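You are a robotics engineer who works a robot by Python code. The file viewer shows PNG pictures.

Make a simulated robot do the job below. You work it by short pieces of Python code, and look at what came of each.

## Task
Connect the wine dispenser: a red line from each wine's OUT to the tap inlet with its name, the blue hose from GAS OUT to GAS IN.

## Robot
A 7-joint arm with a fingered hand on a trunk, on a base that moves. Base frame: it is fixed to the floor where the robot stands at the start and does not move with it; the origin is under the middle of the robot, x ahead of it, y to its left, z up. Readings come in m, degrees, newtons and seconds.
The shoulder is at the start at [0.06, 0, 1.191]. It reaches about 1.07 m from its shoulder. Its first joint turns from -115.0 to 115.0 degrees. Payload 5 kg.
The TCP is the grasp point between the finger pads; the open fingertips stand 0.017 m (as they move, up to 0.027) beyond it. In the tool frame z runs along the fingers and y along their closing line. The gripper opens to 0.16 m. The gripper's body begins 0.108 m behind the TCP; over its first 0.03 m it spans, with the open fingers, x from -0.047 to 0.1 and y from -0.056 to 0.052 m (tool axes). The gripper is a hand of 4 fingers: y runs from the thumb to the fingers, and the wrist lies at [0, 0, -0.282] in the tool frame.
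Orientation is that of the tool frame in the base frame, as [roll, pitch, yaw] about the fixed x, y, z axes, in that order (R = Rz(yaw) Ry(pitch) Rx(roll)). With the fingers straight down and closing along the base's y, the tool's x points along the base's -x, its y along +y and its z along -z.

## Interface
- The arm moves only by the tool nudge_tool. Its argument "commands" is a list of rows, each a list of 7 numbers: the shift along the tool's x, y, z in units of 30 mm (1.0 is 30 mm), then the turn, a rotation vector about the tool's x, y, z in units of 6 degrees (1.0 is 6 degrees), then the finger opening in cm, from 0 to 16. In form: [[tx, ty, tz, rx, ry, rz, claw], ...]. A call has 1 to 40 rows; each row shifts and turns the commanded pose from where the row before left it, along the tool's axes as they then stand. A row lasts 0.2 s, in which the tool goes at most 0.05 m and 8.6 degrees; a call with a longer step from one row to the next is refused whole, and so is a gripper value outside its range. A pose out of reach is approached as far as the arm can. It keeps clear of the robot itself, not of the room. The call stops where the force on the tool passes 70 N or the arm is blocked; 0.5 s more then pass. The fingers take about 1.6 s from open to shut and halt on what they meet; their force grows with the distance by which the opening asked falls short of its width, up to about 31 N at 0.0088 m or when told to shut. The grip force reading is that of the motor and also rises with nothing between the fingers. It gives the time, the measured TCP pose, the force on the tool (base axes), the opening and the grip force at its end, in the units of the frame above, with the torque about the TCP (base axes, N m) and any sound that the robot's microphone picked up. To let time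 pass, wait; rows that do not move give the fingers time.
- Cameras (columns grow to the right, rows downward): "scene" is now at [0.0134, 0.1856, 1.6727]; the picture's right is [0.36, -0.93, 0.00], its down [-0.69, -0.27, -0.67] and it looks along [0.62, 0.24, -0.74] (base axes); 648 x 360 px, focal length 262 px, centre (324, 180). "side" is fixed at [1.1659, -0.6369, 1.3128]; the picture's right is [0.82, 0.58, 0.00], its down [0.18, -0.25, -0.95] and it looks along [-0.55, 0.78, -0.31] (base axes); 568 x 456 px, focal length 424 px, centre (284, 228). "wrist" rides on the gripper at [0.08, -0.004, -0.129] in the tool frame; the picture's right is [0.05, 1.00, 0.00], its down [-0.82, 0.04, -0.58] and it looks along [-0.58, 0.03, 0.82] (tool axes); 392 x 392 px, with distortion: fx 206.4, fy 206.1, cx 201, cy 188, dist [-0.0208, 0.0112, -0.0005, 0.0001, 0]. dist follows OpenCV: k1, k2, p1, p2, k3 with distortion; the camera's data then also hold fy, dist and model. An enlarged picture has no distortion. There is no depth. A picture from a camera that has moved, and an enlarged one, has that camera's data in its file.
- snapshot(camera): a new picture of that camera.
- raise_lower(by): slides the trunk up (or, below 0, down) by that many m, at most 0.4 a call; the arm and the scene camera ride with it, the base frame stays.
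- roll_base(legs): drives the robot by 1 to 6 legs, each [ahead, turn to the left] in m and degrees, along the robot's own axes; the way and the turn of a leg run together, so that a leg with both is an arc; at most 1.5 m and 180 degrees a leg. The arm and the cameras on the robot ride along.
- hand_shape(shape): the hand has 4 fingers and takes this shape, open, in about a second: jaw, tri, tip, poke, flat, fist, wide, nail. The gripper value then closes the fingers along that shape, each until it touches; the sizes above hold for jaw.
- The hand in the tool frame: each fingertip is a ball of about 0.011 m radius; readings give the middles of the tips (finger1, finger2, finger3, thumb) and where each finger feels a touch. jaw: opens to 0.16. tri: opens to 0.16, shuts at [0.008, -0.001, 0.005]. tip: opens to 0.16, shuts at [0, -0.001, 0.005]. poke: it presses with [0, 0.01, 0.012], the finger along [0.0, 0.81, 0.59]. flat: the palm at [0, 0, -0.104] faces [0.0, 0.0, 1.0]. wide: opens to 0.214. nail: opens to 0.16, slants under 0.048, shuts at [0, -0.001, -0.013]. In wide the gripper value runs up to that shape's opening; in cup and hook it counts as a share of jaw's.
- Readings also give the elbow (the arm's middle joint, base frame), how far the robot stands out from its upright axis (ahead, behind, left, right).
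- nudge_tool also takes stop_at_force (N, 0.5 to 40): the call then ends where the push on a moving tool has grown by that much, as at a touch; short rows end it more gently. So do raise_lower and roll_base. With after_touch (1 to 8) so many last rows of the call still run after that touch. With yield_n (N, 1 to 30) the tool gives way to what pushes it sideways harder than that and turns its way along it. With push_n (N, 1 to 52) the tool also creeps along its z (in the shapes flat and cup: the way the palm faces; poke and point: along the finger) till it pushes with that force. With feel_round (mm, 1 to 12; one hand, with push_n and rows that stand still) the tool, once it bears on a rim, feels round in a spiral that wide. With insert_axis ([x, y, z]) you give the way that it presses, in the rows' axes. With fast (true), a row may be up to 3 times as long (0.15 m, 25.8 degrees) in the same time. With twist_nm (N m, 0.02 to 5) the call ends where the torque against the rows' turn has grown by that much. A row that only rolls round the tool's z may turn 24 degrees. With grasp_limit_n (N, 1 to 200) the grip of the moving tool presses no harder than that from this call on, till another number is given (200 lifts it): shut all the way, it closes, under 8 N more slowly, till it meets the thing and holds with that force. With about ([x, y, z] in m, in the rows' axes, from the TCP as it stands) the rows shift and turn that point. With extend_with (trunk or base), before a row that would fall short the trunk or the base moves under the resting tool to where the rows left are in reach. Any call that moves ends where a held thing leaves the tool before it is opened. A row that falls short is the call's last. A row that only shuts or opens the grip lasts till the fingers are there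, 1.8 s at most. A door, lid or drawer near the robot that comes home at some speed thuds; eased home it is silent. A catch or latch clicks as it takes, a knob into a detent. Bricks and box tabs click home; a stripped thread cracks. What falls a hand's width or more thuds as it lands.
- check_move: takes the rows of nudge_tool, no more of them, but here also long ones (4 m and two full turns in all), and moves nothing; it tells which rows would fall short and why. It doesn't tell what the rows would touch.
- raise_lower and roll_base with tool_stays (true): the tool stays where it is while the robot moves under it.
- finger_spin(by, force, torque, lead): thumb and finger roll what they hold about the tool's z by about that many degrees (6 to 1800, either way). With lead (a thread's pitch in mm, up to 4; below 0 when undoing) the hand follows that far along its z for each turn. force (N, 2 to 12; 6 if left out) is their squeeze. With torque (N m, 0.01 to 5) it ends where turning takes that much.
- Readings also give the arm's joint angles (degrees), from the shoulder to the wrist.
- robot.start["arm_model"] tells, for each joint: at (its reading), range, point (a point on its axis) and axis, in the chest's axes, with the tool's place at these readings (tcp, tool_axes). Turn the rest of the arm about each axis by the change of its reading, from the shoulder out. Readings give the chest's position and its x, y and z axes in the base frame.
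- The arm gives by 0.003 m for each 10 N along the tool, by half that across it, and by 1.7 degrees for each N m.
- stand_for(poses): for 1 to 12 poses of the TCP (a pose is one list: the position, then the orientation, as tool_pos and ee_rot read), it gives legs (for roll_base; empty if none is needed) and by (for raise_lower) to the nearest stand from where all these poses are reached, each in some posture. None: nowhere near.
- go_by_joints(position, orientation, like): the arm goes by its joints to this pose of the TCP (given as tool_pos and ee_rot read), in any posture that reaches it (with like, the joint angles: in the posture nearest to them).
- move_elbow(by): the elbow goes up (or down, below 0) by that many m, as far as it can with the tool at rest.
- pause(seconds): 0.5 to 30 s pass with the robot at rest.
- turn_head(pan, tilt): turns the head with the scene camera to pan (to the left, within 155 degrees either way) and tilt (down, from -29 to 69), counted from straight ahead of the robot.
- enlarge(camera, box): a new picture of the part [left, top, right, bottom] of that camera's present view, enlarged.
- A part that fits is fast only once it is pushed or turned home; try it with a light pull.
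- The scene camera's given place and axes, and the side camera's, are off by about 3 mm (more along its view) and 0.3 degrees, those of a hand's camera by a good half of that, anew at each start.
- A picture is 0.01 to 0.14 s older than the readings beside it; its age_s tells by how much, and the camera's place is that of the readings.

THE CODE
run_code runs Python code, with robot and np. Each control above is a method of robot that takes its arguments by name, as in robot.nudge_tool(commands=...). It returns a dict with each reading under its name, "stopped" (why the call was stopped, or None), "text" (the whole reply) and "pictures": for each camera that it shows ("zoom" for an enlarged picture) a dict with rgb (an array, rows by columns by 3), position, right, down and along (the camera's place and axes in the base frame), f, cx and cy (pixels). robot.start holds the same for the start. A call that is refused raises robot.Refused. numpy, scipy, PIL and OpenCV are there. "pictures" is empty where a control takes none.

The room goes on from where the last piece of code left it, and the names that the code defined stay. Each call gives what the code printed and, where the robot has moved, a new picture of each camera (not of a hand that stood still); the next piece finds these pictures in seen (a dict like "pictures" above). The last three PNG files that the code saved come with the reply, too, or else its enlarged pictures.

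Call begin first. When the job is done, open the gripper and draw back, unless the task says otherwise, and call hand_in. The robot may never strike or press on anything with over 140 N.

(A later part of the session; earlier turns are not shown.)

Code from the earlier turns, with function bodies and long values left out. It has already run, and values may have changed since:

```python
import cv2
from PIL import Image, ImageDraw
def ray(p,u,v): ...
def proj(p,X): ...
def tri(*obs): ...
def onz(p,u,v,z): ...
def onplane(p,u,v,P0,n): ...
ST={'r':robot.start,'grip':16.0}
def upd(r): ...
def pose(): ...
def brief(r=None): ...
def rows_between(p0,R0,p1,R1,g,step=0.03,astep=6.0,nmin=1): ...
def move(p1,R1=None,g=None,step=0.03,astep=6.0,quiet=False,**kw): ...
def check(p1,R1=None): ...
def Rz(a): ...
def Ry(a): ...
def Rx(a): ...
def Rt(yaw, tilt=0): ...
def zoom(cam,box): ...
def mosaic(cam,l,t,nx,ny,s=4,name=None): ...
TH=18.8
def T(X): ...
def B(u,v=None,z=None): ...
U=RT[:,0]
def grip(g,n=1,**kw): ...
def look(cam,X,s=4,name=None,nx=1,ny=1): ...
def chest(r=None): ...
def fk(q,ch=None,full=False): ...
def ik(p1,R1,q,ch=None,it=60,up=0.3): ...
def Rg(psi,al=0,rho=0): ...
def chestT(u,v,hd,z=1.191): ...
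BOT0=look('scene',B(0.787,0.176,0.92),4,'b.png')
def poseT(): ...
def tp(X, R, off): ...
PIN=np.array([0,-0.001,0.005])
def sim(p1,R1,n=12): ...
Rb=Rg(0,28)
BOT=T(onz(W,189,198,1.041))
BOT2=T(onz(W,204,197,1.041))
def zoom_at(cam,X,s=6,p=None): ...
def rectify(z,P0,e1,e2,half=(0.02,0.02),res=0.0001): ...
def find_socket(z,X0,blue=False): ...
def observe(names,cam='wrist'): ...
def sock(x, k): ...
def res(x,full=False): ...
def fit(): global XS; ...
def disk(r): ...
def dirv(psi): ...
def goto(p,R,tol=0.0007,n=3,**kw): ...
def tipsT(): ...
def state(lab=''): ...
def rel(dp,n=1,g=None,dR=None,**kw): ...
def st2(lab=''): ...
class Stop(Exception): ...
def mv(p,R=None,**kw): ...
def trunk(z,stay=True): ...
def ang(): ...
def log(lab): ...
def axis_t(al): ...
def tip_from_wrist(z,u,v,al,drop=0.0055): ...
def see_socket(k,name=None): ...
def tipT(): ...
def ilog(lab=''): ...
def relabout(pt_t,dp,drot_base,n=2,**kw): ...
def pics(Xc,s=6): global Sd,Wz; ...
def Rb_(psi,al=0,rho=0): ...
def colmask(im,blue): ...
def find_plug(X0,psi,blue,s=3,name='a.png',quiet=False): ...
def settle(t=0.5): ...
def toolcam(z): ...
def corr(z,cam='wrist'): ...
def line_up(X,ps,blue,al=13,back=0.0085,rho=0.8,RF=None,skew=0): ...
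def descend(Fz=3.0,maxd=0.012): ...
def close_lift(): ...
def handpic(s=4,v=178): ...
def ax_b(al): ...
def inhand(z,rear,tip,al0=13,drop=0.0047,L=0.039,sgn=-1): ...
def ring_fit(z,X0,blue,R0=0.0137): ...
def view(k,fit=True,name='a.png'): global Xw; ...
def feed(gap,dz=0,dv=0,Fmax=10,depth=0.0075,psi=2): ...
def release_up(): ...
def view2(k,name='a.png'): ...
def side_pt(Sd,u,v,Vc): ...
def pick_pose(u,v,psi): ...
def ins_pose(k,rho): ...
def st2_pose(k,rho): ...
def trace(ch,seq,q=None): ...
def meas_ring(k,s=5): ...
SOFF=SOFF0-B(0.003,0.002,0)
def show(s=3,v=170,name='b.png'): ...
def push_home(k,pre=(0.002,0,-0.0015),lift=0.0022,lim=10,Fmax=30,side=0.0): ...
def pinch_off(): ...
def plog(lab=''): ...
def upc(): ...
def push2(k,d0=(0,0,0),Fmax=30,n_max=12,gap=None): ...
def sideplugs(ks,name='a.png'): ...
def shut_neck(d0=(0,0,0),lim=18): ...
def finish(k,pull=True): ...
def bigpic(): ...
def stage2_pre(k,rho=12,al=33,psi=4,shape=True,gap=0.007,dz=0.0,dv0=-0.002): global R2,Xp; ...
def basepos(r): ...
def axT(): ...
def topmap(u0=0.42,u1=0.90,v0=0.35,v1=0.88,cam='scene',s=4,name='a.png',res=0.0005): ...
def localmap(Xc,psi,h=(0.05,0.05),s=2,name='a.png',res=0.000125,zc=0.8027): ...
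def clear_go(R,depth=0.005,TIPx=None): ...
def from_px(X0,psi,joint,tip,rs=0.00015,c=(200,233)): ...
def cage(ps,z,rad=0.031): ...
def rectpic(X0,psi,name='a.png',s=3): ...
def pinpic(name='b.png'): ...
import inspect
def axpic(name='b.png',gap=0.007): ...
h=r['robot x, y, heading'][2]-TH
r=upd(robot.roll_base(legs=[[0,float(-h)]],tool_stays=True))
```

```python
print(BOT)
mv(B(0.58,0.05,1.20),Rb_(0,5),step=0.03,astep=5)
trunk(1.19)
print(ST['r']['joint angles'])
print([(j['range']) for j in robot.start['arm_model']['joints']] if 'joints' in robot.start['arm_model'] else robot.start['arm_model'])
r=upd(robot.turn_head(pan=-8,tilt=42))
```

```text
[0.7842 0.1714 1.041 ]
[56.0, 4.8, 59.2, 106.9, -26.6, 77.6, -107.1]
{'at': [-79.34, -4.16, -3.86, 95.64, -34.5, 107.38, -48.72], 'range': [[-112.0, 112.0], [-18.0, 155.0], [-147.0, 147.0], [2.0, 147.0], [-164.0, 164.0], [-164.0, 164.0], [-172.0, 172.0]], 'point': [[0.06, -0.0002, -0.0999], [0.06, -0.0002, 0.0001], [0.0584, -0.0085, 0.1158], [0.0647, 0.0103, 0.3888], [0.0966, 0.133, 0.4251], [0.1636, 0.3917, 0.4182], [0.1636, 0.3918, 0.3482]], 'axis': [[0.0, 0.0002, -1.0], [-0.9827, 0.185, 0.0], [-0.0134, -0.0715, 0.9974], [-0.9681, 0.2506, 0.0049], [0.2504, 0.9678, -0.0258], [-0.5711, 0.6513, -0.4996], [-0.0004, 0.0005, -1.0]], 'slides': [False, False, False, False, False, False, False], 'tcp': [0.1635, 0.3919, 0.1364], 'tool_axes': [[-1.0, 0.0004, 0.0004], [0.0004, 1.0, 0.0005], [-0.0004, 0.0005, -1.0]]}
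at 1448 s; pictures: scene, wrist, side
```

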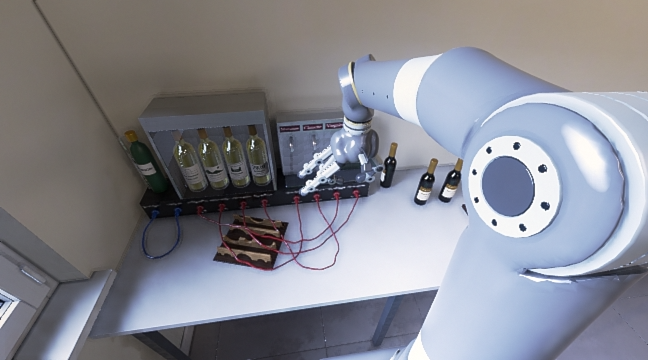

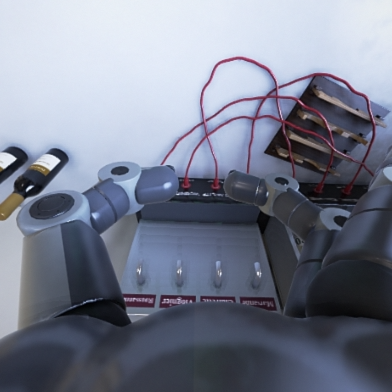

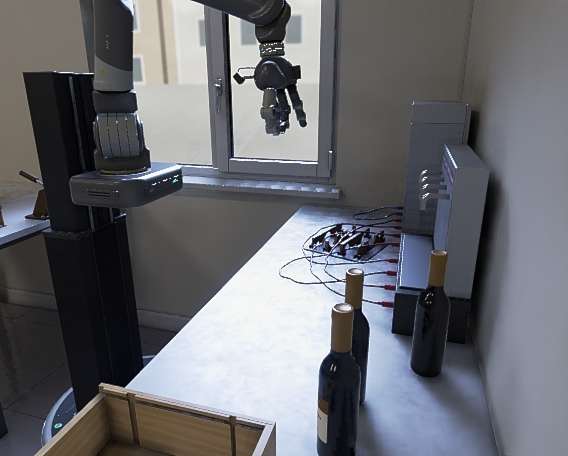

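```python
Xb=B(0.956,-0.248,0.93)
zs=zoom_at('scene',Xb,6); zd=zoom_at('side',Xb,3)
Image.fromarray(cv2.resize(zs['rgb'],None,fx=2,fy=2,interpolation=cv2.INTER_CUBIC)).save('a.png')
Image.fromarray(cv2.resize(zd['rgb'],None,fx=2,fy=2,interpolation=cv2.INTER_CUBIC)).save('b.png')
print(np.array(proj(zs,B(0.956,-0.248,1.041)))*2, np.array(proj(zd,B(0.956,-0.248,1.041)))*2)
z=topmap(0.62,0.92,0.0,0.32,cam='wrist',res=0.0004,s=4,name='c.png')
```

```text
[703.2758 117.2131] [608.9001 114.7357]
at 1448 s; pictures: a.png, b.png, c.png
```

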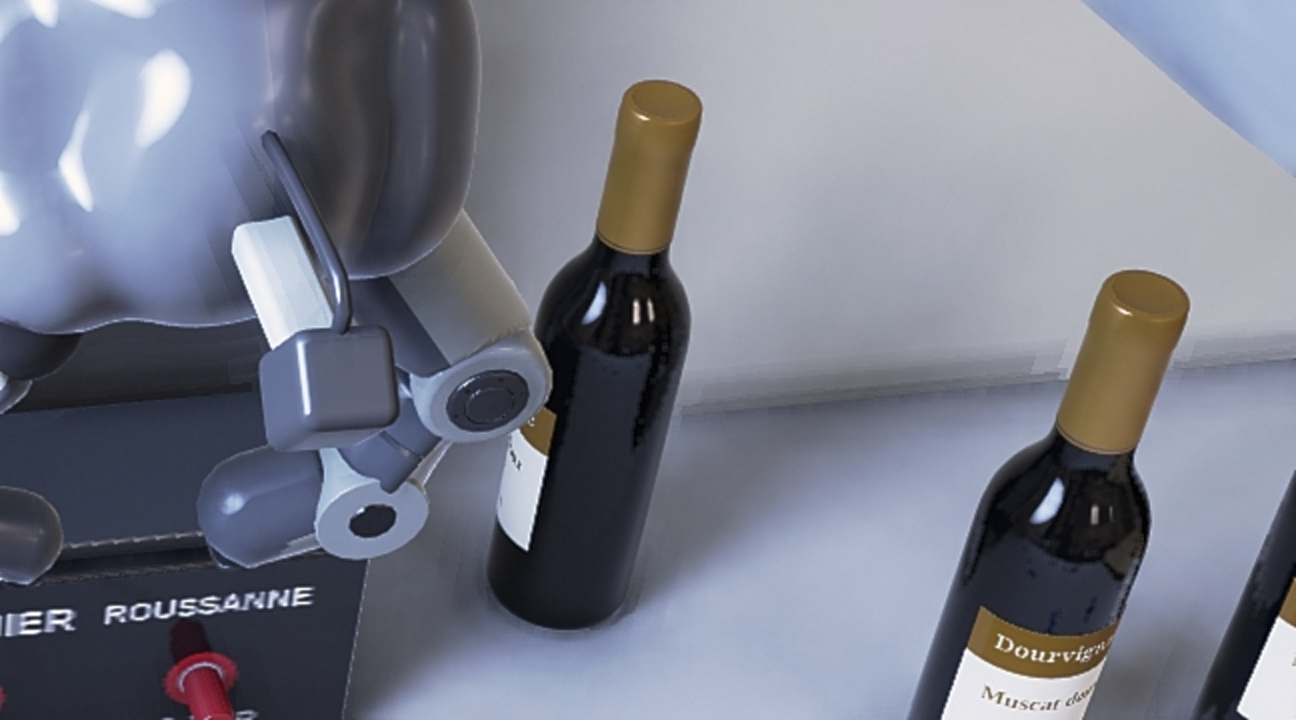

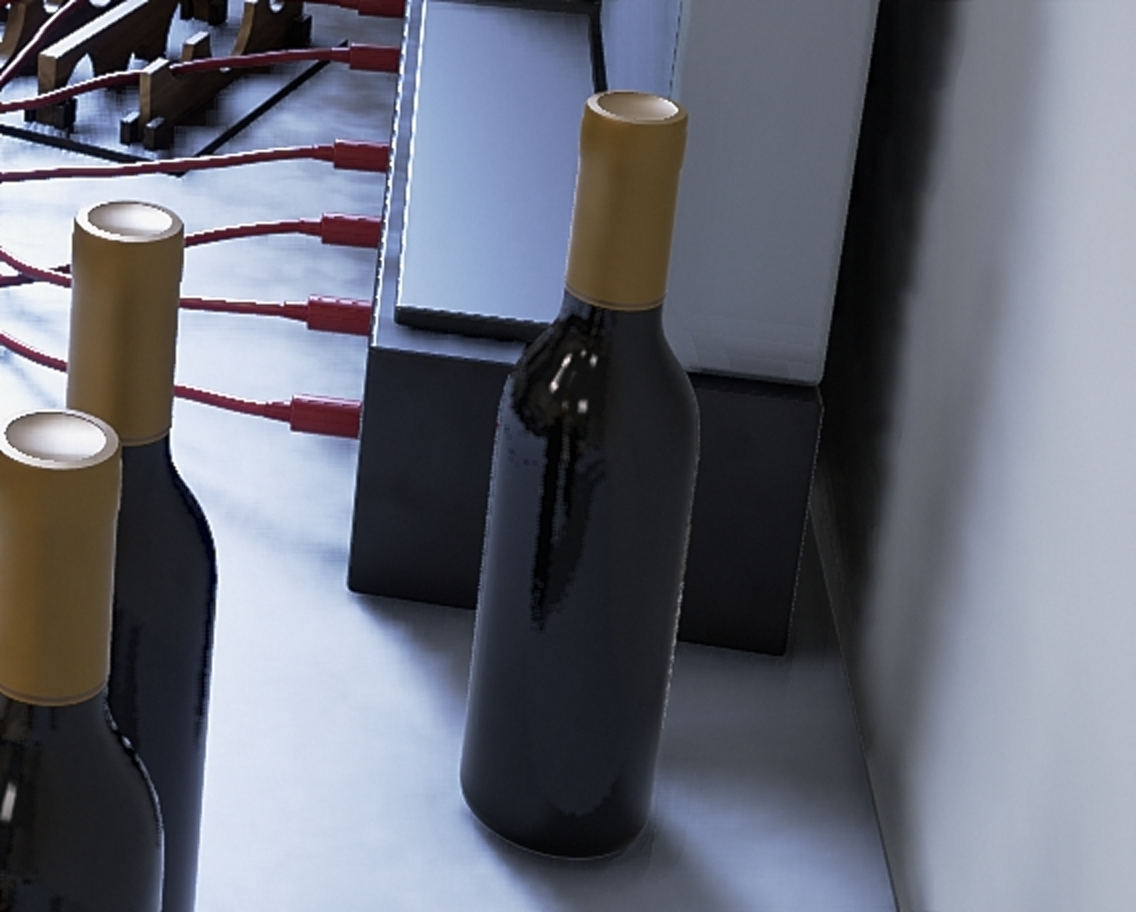

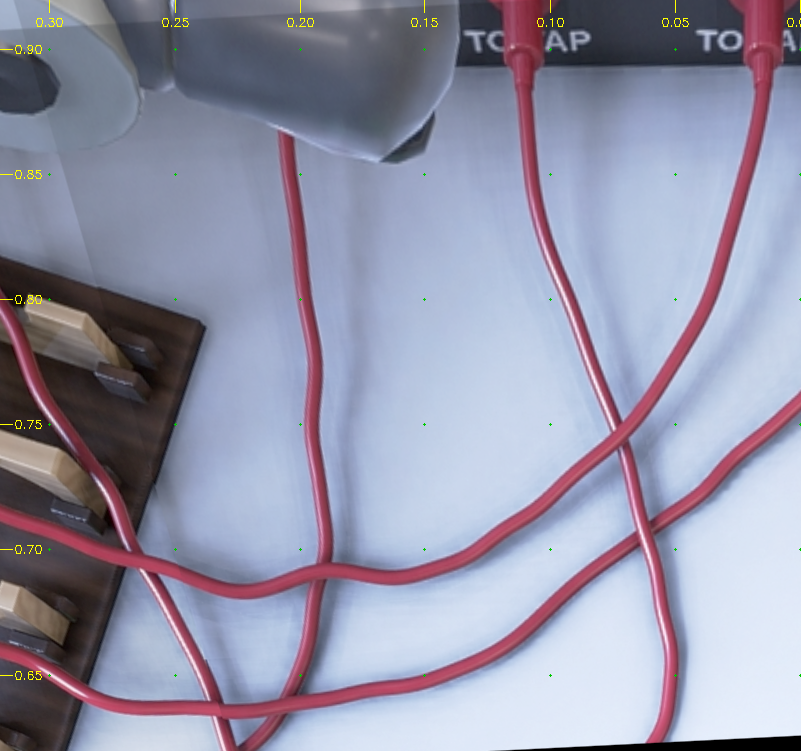

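```python
X,res=tri((zs,663/2,101/2),(zd,634/2,108/2)); print(T(X),res)
print(T(onz(zs,663/2,101/2,1.041)),T(onz(zd,634/2,108/2,1.041)),'SOFF',T(SOFF))
z0=robot.start['pictures']['side']; print('orig top side',T(onz(z0,363,193,1.041)), 'orig scene',T(onz(BOT0,327,84,1.041)))
print(T(onz(BOT0,322,255,0.80)))
for d in (1,-1):
    p,R=pose(); q=np.array(ST['r']['joint angles'])
    for i in range(1,13):
        q,e,a=ik(p,Rz(d*15*i)@R,q,it=8,up=0)
    print(d,np.round(q),round(e,4),round(a,1))
```

```text
[ 0.9646 -0.2367  1.0411] [0.0018, 0.0018]
[ 0.9677 -0.2373  1.041 ] [ 0.9632 -0.2402  1.041 ] SOFF [0.003 0.006 0.   ]
orig top side [0.7851 0.174  1.041 ] orig scene [0.7922 0.1758 1.041 ]
[0.7897 0.1757 0.8   ]
1 [  59.   53.  101.   98.  -90.  122. -172.] 0.0001 95.9
-1 [ 35.  12.  41.  98. -35.  93.  70.] 0.0 0.0
at 1448 s; pictures: none, as the robot has not moved
```

```python
p,R=pose()
mv(p,Rz(-90)@R,astep=8); mv(B(0.60,0.0,1.20),Rz(-179)@R,astep=8)
r=upd(robot.hand_shape(shape='jaw')); r=grip(6.5,grasp_limit_n=200)
Rb=Rg(0,28)
mv(B(0.66,-0.10,1.18),Rb,step=0.03,astep=5)
print(ST['r']['joint angles'])
for X in [B(0.962,-0.241,1.016),B(0.962,-0.241,1.10),B(0.78,0.148,1.016)]:
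    check(tp(X,Rb,PIN),Rb); sim(tp(X,Rb,PIN),Rb)
```

```text
[51.4, 6.2, 33.6, 111.7, -2.5, 43.2, 54.3]
every row is in reach
fingertips at the last pose, as now bent (base frame): [[1.028, 0.05, 1.031], [1.003, 0.041, 1.017], [0.978, 0.032, 1.003], [0.973, 0.124, 1.018]]
sim [ 27.  70.  21.  29. -28.  65.  52.] 0.0 0.0
every row is in reach
fingertips at the last pose, as now bent (base frame): [[1.027, 0.05, 1.115], [1.002, 0.041, 1.101], [0.977, 0.033, 1.087], [0.973, 0.124, 1.102]]
sim [ 25.  71.  21.  15. -33.  81.  46.] 0.004 0.2
every row is in reach
fingertips at the last pose, as now bent (base frame): [[0.73, 0.359, 1.029], [0.705, 0.351, 1.015], [0.68, 0.342, 1.001], [0.675, 0.434, 1.016]]
sim [  1.  31.  15. 103. -40.  26. 121.] 0.0 0.0
at 1459 s; pictures: scene, wrist, side
```

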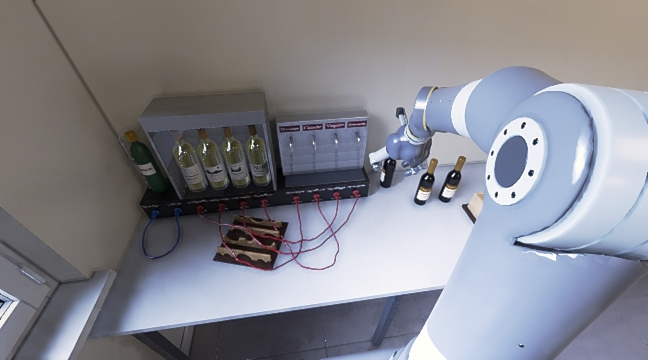

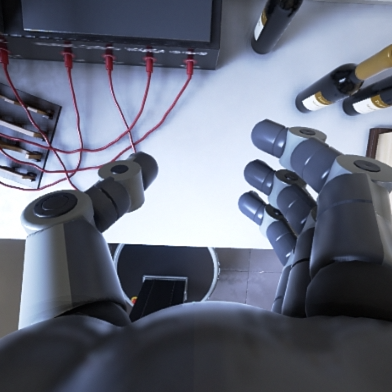

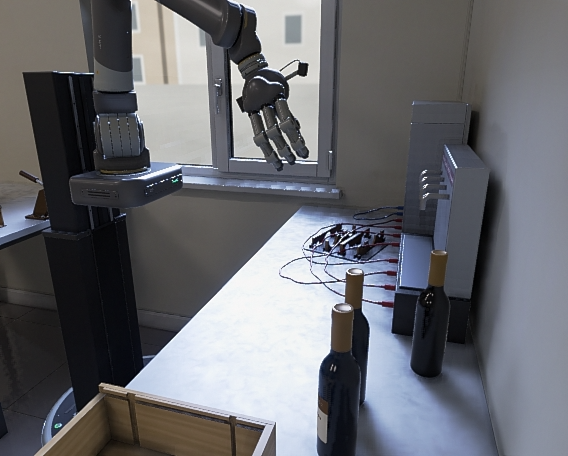

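```python
r=upd(robot.roll_base(legs=[[0.04,0]],tool_stays=True)); basepos(r)
mv(tp(B(0.80,-0.235,1.13),Rb,PIN),Rb,step=0.025)
mv(tp(B(0.925,-0.241,1.095),Rb,PIN),Rb,step=0.015,stop_at_force=5); r=settle(); print(r['joint angles'],r['mean force'])
zw=corr(zoom_at('wrist',B(0.962,-0.241,1.041),3)); print(np.array(proj(zw,B(0.962,-0.241,1.041)))*2)
Image.fromarray(cv2.resize(zw['rgb'],None,fx=2,fy=2,interpolation=cv2.INTER_CUBIC)).save('a.png')
```

```text
None [54.0, -0.3, 32.2, 118.0, 5.6, 43.4, 45.8] [0.091 0.053 0.   ] -0.1
[34.5, 48.6, 19.9, 60.1, -19.3, 54.7, 53.4] [0.07, 0.09, -0.13]
[396.0446 366.5266]
at 1469 s; pictures: scene, wrist, side, a.png
```

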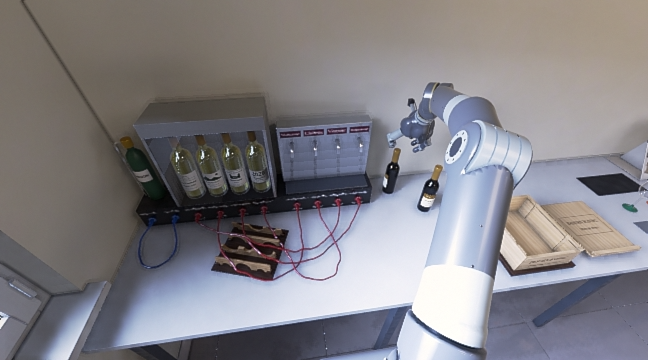

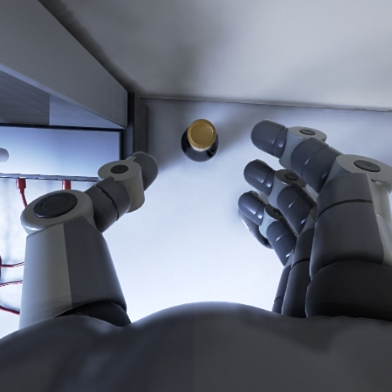

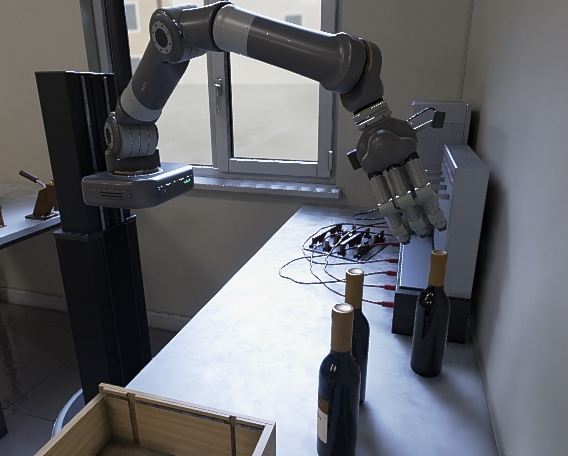

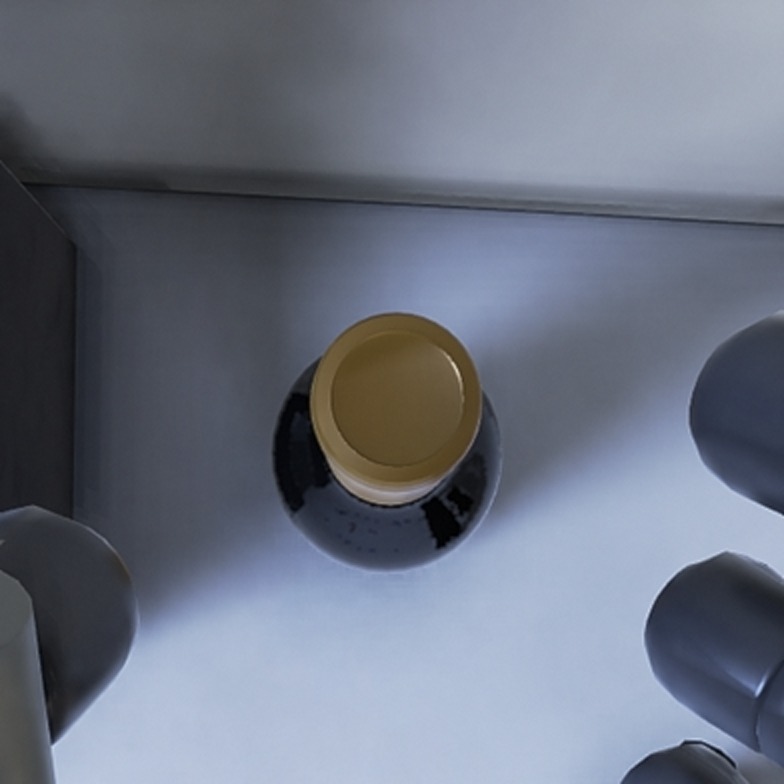

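```python
Xt=onz(zw,397/2,398/2,1.041); print(T(Xt))
Xn=Xt.copy(); Xn[2]=1.016
mv(tp(Xn+[0,0,0.055]-0.02*U,Rb,PIN),Rb,step=0.01,stop_at_force=4)
mv(tp(Xn,Rb,PIN),Rb,step=0.008,stop_at_force=4); r=settle(); print(r['mean force'],r.get('touch')); print(tipsT())
zd=zoom_at('side',Xn,4); Image.fromarray(cv2.resize(zd['rgb'],None,fx=1.5,fy=1.5,interpolation=cv2.INTER_CUBIC)).save('b.png')
```

```text
[ 0.957  -0.2414  1.041 ]
[0.23, -0.18, 0.06] None
[[ 0.9838 -0.2885  1.0301]
 [ 0.9566 -0.2881  1.0146]
 [ 0.9299 -0.2886  1.0016]
 [ 0.9559 -0.2008  1.0174]]
at 1473 s; pictures: scene, wrist, side, b.png
```

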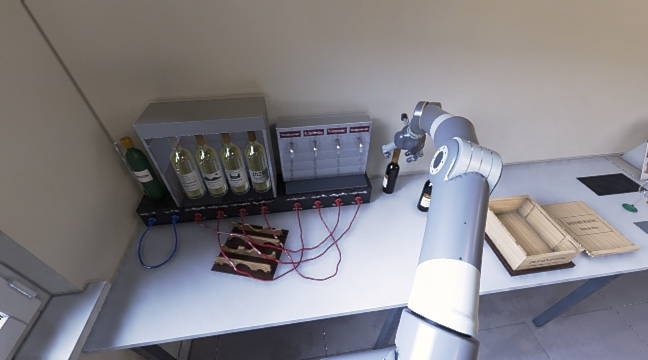

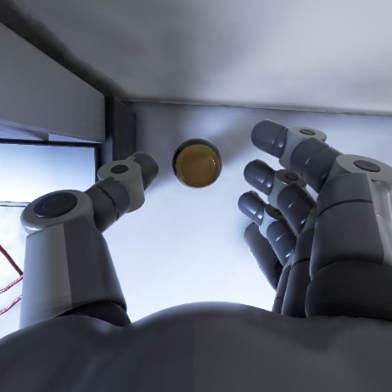

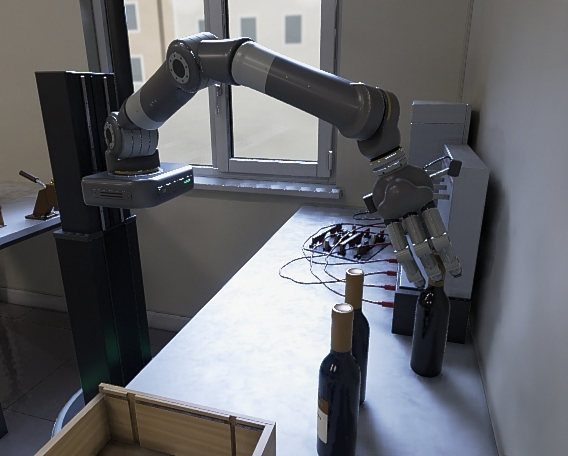

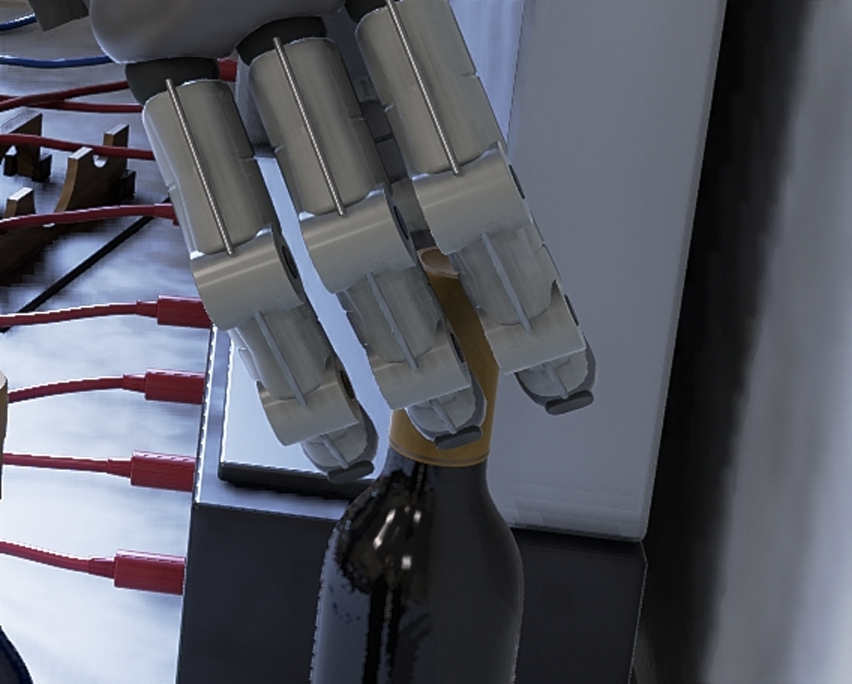

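```python
def bot_top(show_=None):
    p,R=pose(); X0=p+R@PIN+[0,0,0.025]
    z=corr(zoom_at('wrist',X0,3))
    im=cv2.resize(z['rgb'],None,fx=2,fy=2,interpolation=cv2.INTER_CUBIC)
    if show_: Image.fromarray(im).save(show_)
    return z,im
r=rel(B(0.0005,0.004,0),1); settle(); print(tipsT())
r=grip(3.6); r=grip(0,3,grasp_limit_n=4); r=settle(); print(r['opening'],r['gripper_force'],r['mean force'],r.get('touch'))
z1,i1=bot_top()
r=grip(0,3,grasp_limit_n=15); r=settle(); print(r['opening'],r['gripper_force'],r['mean force'],r.get('touch'))
r=grip(0,3,grasp_limit_n=200); r=settle(); print(r['opening'],r['gripper_force'],r['mean force'],r.get('touch')); print(tipsT())
z2,i2=bot_top(); Image.fromarray(np.hstack([i1,i2])).save('a.png')
zd=zoom_at('side',B(0.96,-0.24,0.93),2.5); Image.fromarray(cv2.resize(zd['rgb'],None,fx=1.5,fy=1.5,interpolation=cv2.INTER_CUBIC)).save('b.png')
```

```text
[[ 0.9841 -0.2831  1.0304]
 [ 0.9569 -0.2827  1.0149]
 [ 0.9301 -0.2832  1.0019]
 [ 0.9562 -0.1954  1.0177]]
0.0148 2.5 [-0.24, 0.42, -0.03] [None, [0.0006, 0.0153, 0.006], None, [0.0013, -0.0126, 0.0045]]
0.0131 10.6 [-0.57, 0.7, -0.09] [[0.023, 0.0075, -0.0016], [0.0015, 0.016, 0.0066], None, [0.0027, -0.0119, 0.0057]]
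0.0117 21.2 [-0.61, 0.22, -0.02] [[0.0233, 0.0077, -0.0026], [0.0007, 0.0174, 0.0074], None, [0.0021, -0.0113, 0.0044]]
[[ 0.9824 -0.245   1.0306]
 [ 0.9564 -0.2644  1.0148]
 [ 0.9281 -0.2384  1.0047]
 [ 0.9552 -0.2183  1.0175]]
at 1480 s; pictures: scene, wrist, side, a.png, b.png
```

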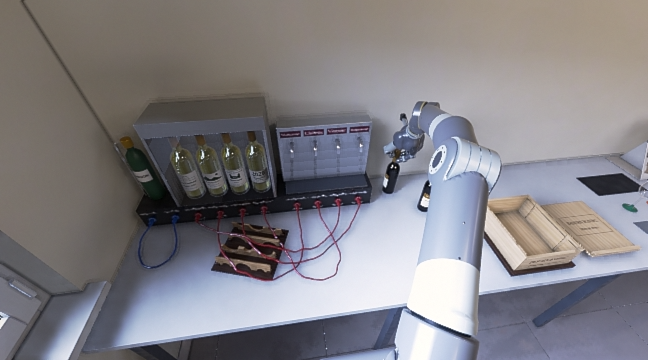

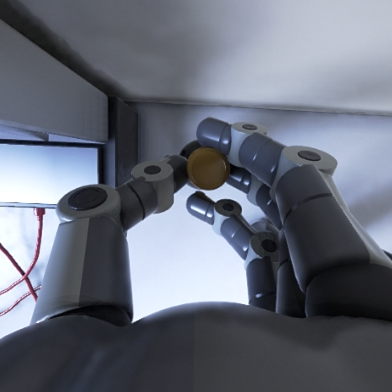

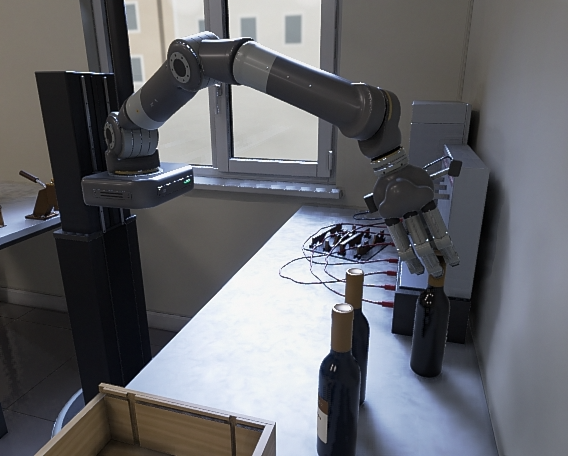

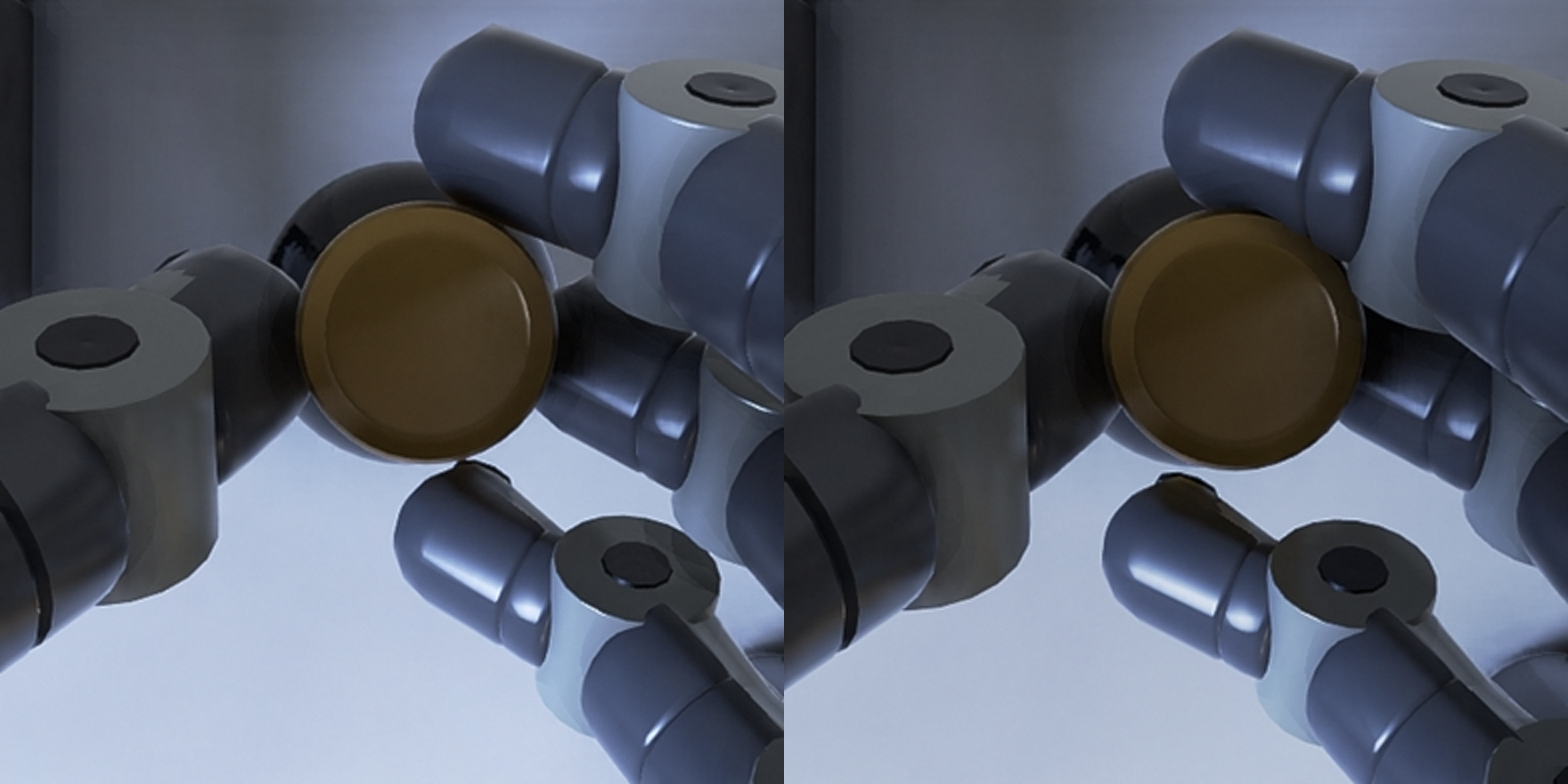

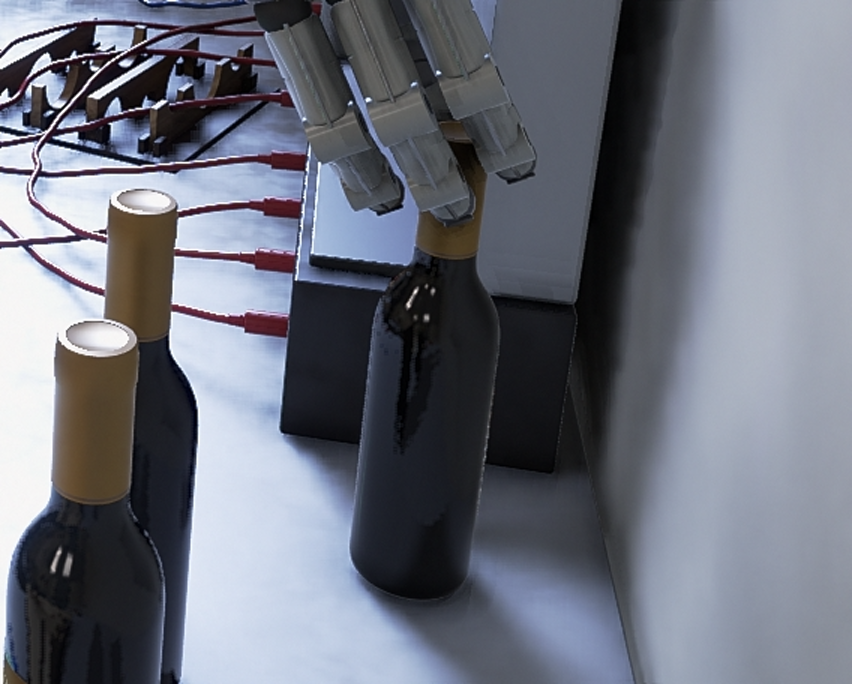

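```python
r=rel([0,0,0.016],5); r=settle(); print(r['opening'],r['gripper_force'],r['mean force'],r.get('touch'))
z1,i1=bot_top(); s1=zoom_at('side',B(0.96,-0.24,0.93),2.5)
r=upd(robot.pause(seconds=3)); print(r['opening'],r['gripper_force'],r['mean force'],r.get('touch'))
z2,i2=bot_top(); Image.fromarray(np.hstack([i1,i2])).save('a.png')
s2=zoom_at('side',B(0.96,-0.24,0.93),2.5); Image.fromarray(np.hstack([s1['rgb'],s2['rgb']])).save('b.png')
```

```text
0.0104 30.9 [0.35, 0.35, -6.76] [[0.0233, 0.0092, -0.0056], [0.0013, 0.0177, 0.0069], None, [0.0015, -0.0108, 0.0041]]
0.0098 31.4 [0.12, 0.09, -7.01] [[0.0228, 0.0091, -0.0045], [0.0009, 0.0183, 0.008], None, [0.0024, -0.0103, 0.0045]]
at 1486 s; pictures: scene, wrist, side, a.png, b.png
```

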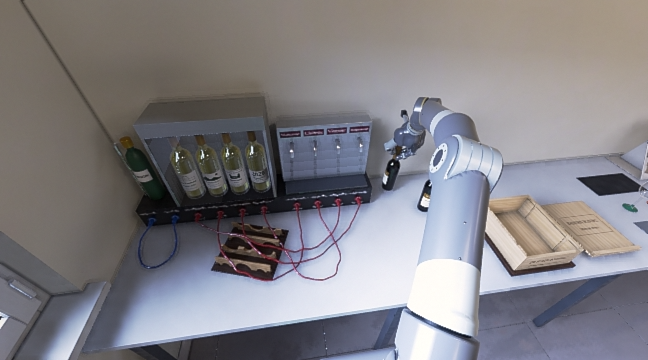

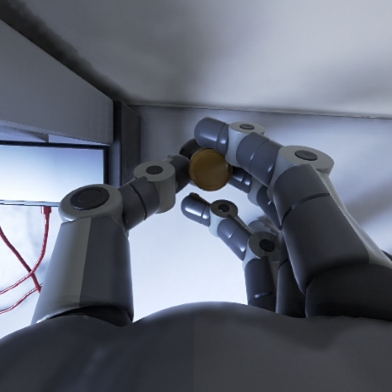

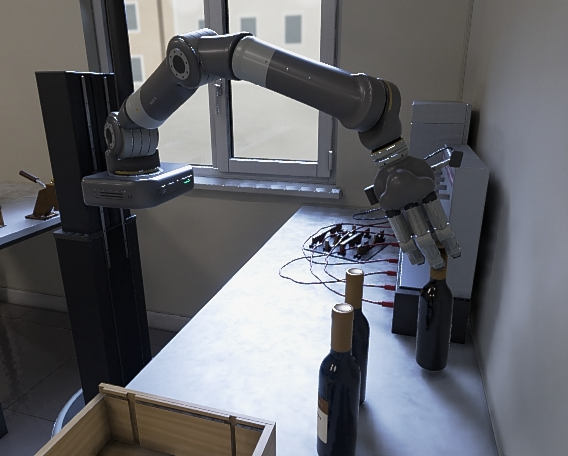

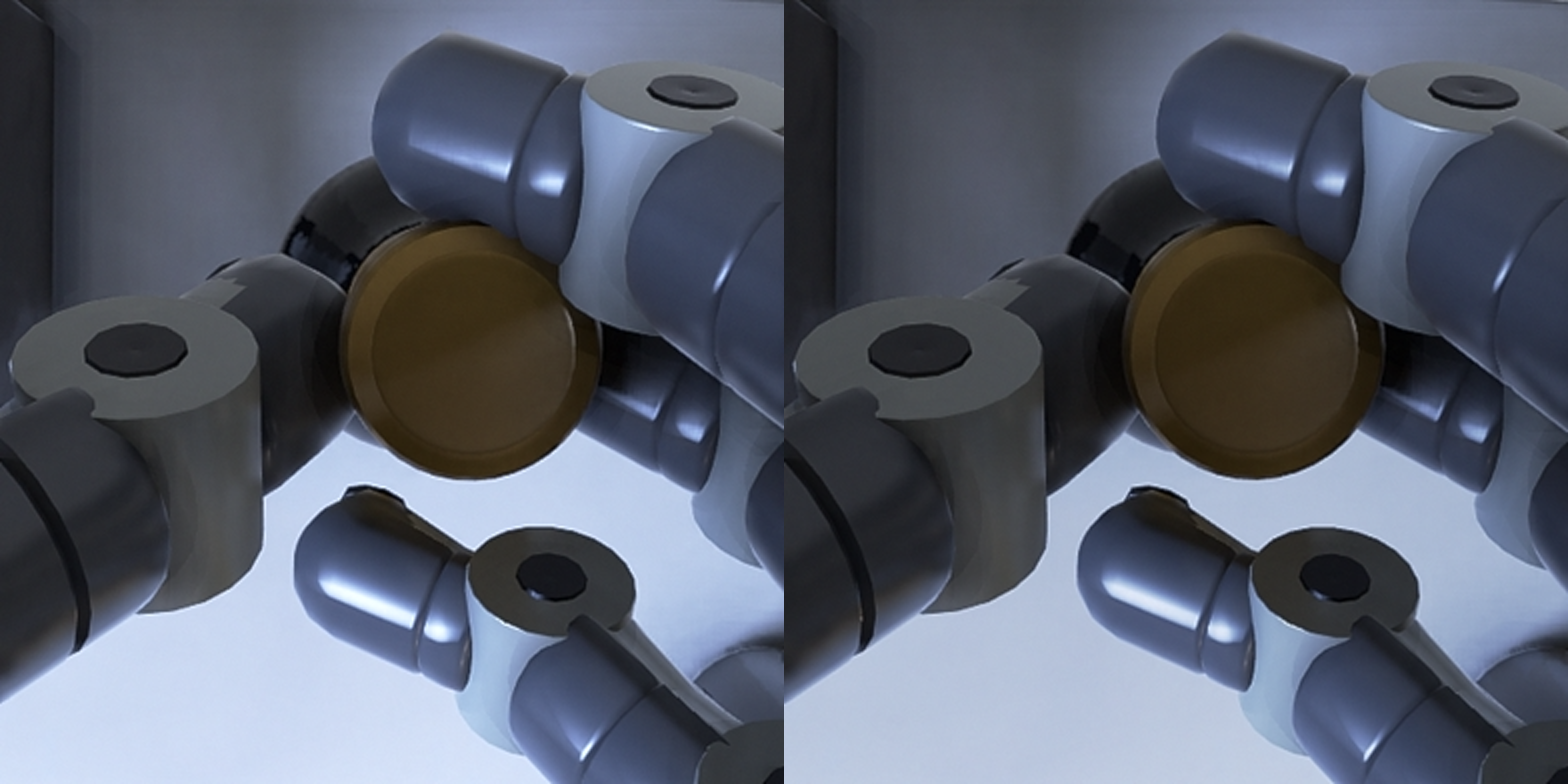

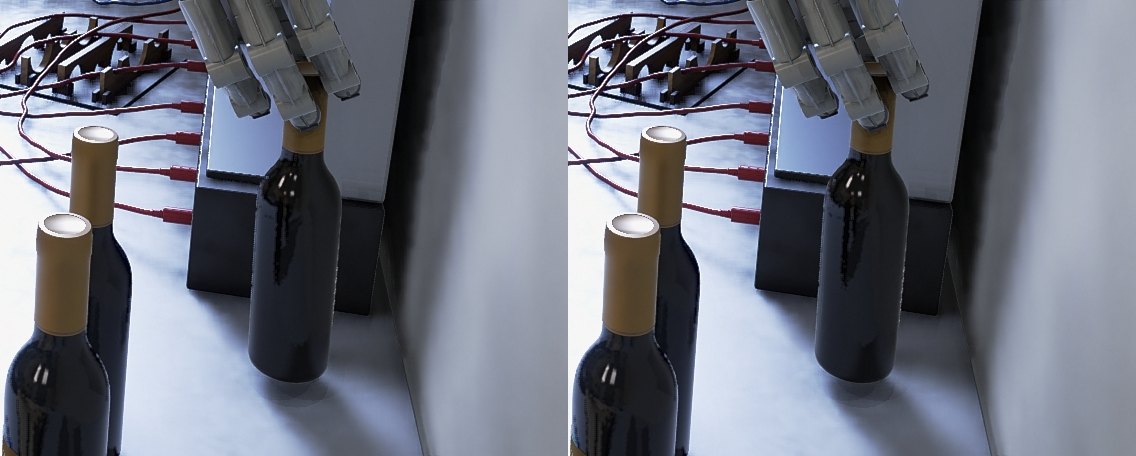

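```python
p,R=pose()
r=mv(tp(B(0.80,-0.235,1.036),Rb,PIN),Rb,step=0.008); print(r['opening'],np.round(r['ft_force'],1))
r=mv(tp(B(0.775,-0.15,1.075),Rb,PIN),Rb,step=0.008); r=settle(); print(r['opening'],r['mean force'],r.get('touch'))
z1,i1=bot_top('a.png')
sim(tp(B(0.775,0.145,1.075),Rb,PIN),Rb); print(r['joint angles'])
```

```text
0.0098 [-0.3  0.  -6.9]
0.0084 [-0.07, -0.13, -7.26] [[0.0229, 0.0093, -0.0049], [0.0017, 0.0182, 0.0071], None, [0.0021, -0.0096, 0.0039]]
sim [ -2.  19.  11. 110. -29.  29. 112.] 0.0 0.0
[43.2, 24.6, 26.0, 104.1, -9.1, 31.5, 61.1]
at 1494 s; pictures: scene, wrist, side, a.png
```

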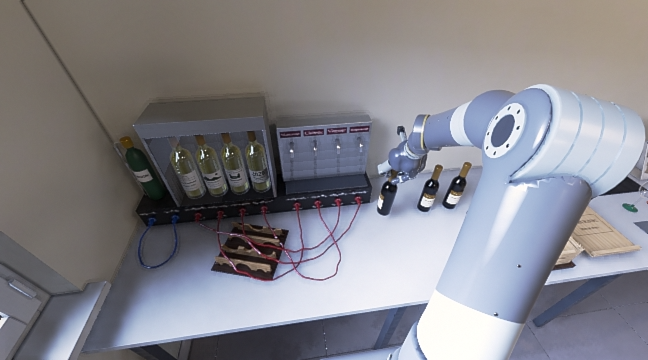

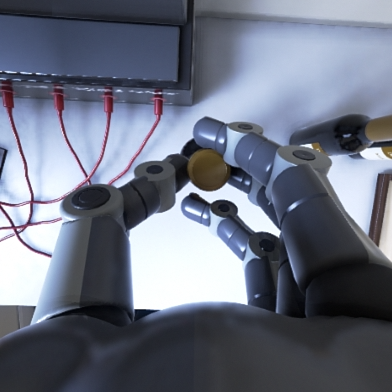

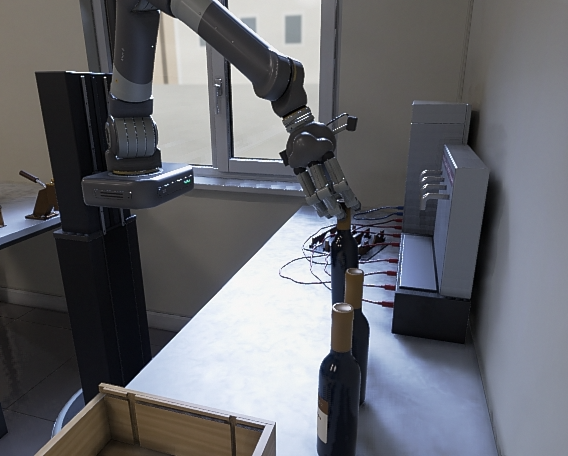

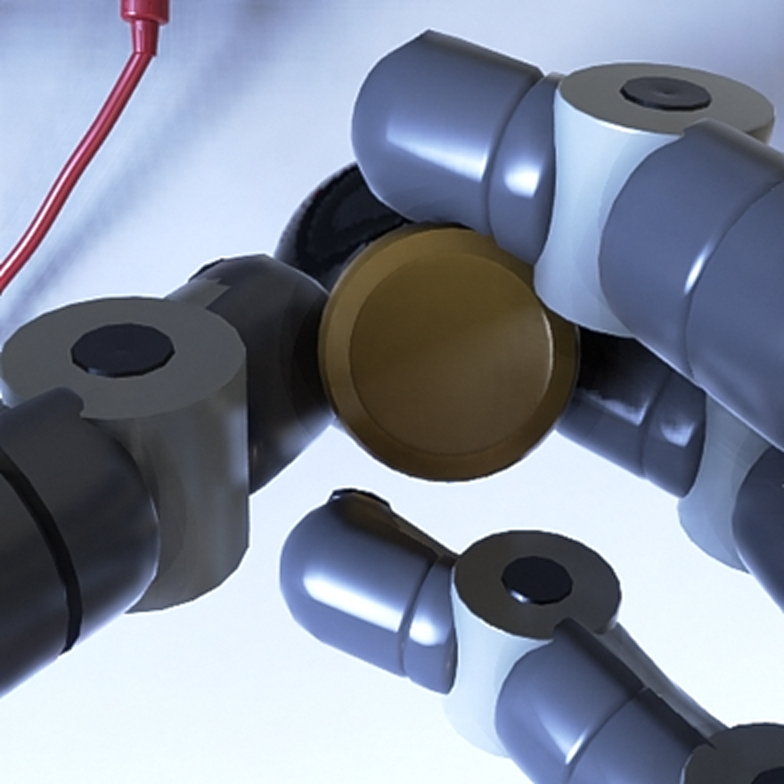

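```python
r=mv(tp(B(0.772,0.143,1.078),Rb,PIN),Rb,step=0.009); r=settle(); print(r['opening'],r['mean force'],r.get('touch'),r['joint angles'], np.round(T(r['wrist_torque']),3))
z1,i1=bot_top('a.png')
Xc=B(0.78,0.145,0.95)
zs=zoom_at('scene',Xc,4); zd=zoom_at('side',Xc,4)
Image.fromarray(cv2.resize(zs['rgb'],None,fx=2,fy=2,interpolation=cv2.INTER_CUBIC)).save('b.png')
Image.fromarray(cv2.resize(zd['rgb'],None,fx=2,fy=2,interpolation=cv2.INTER_CUBIC)).save('c.png')
```

```text
0.0068 [0.08, 0.11, -7.14] [[0.0227, 0.0088, -0.0049], [0.0008, 0.0174, 0.0071], None, [0.0018, -0.0094, 0.005]] [-0.6, 19.1, 12.5, 109.8, -29.9, 29.5, 112.0] [0.041 0.028 0.02 ]
at 1501 s; pictures: scene, wrist, side, a.png, b.png, c.png
```

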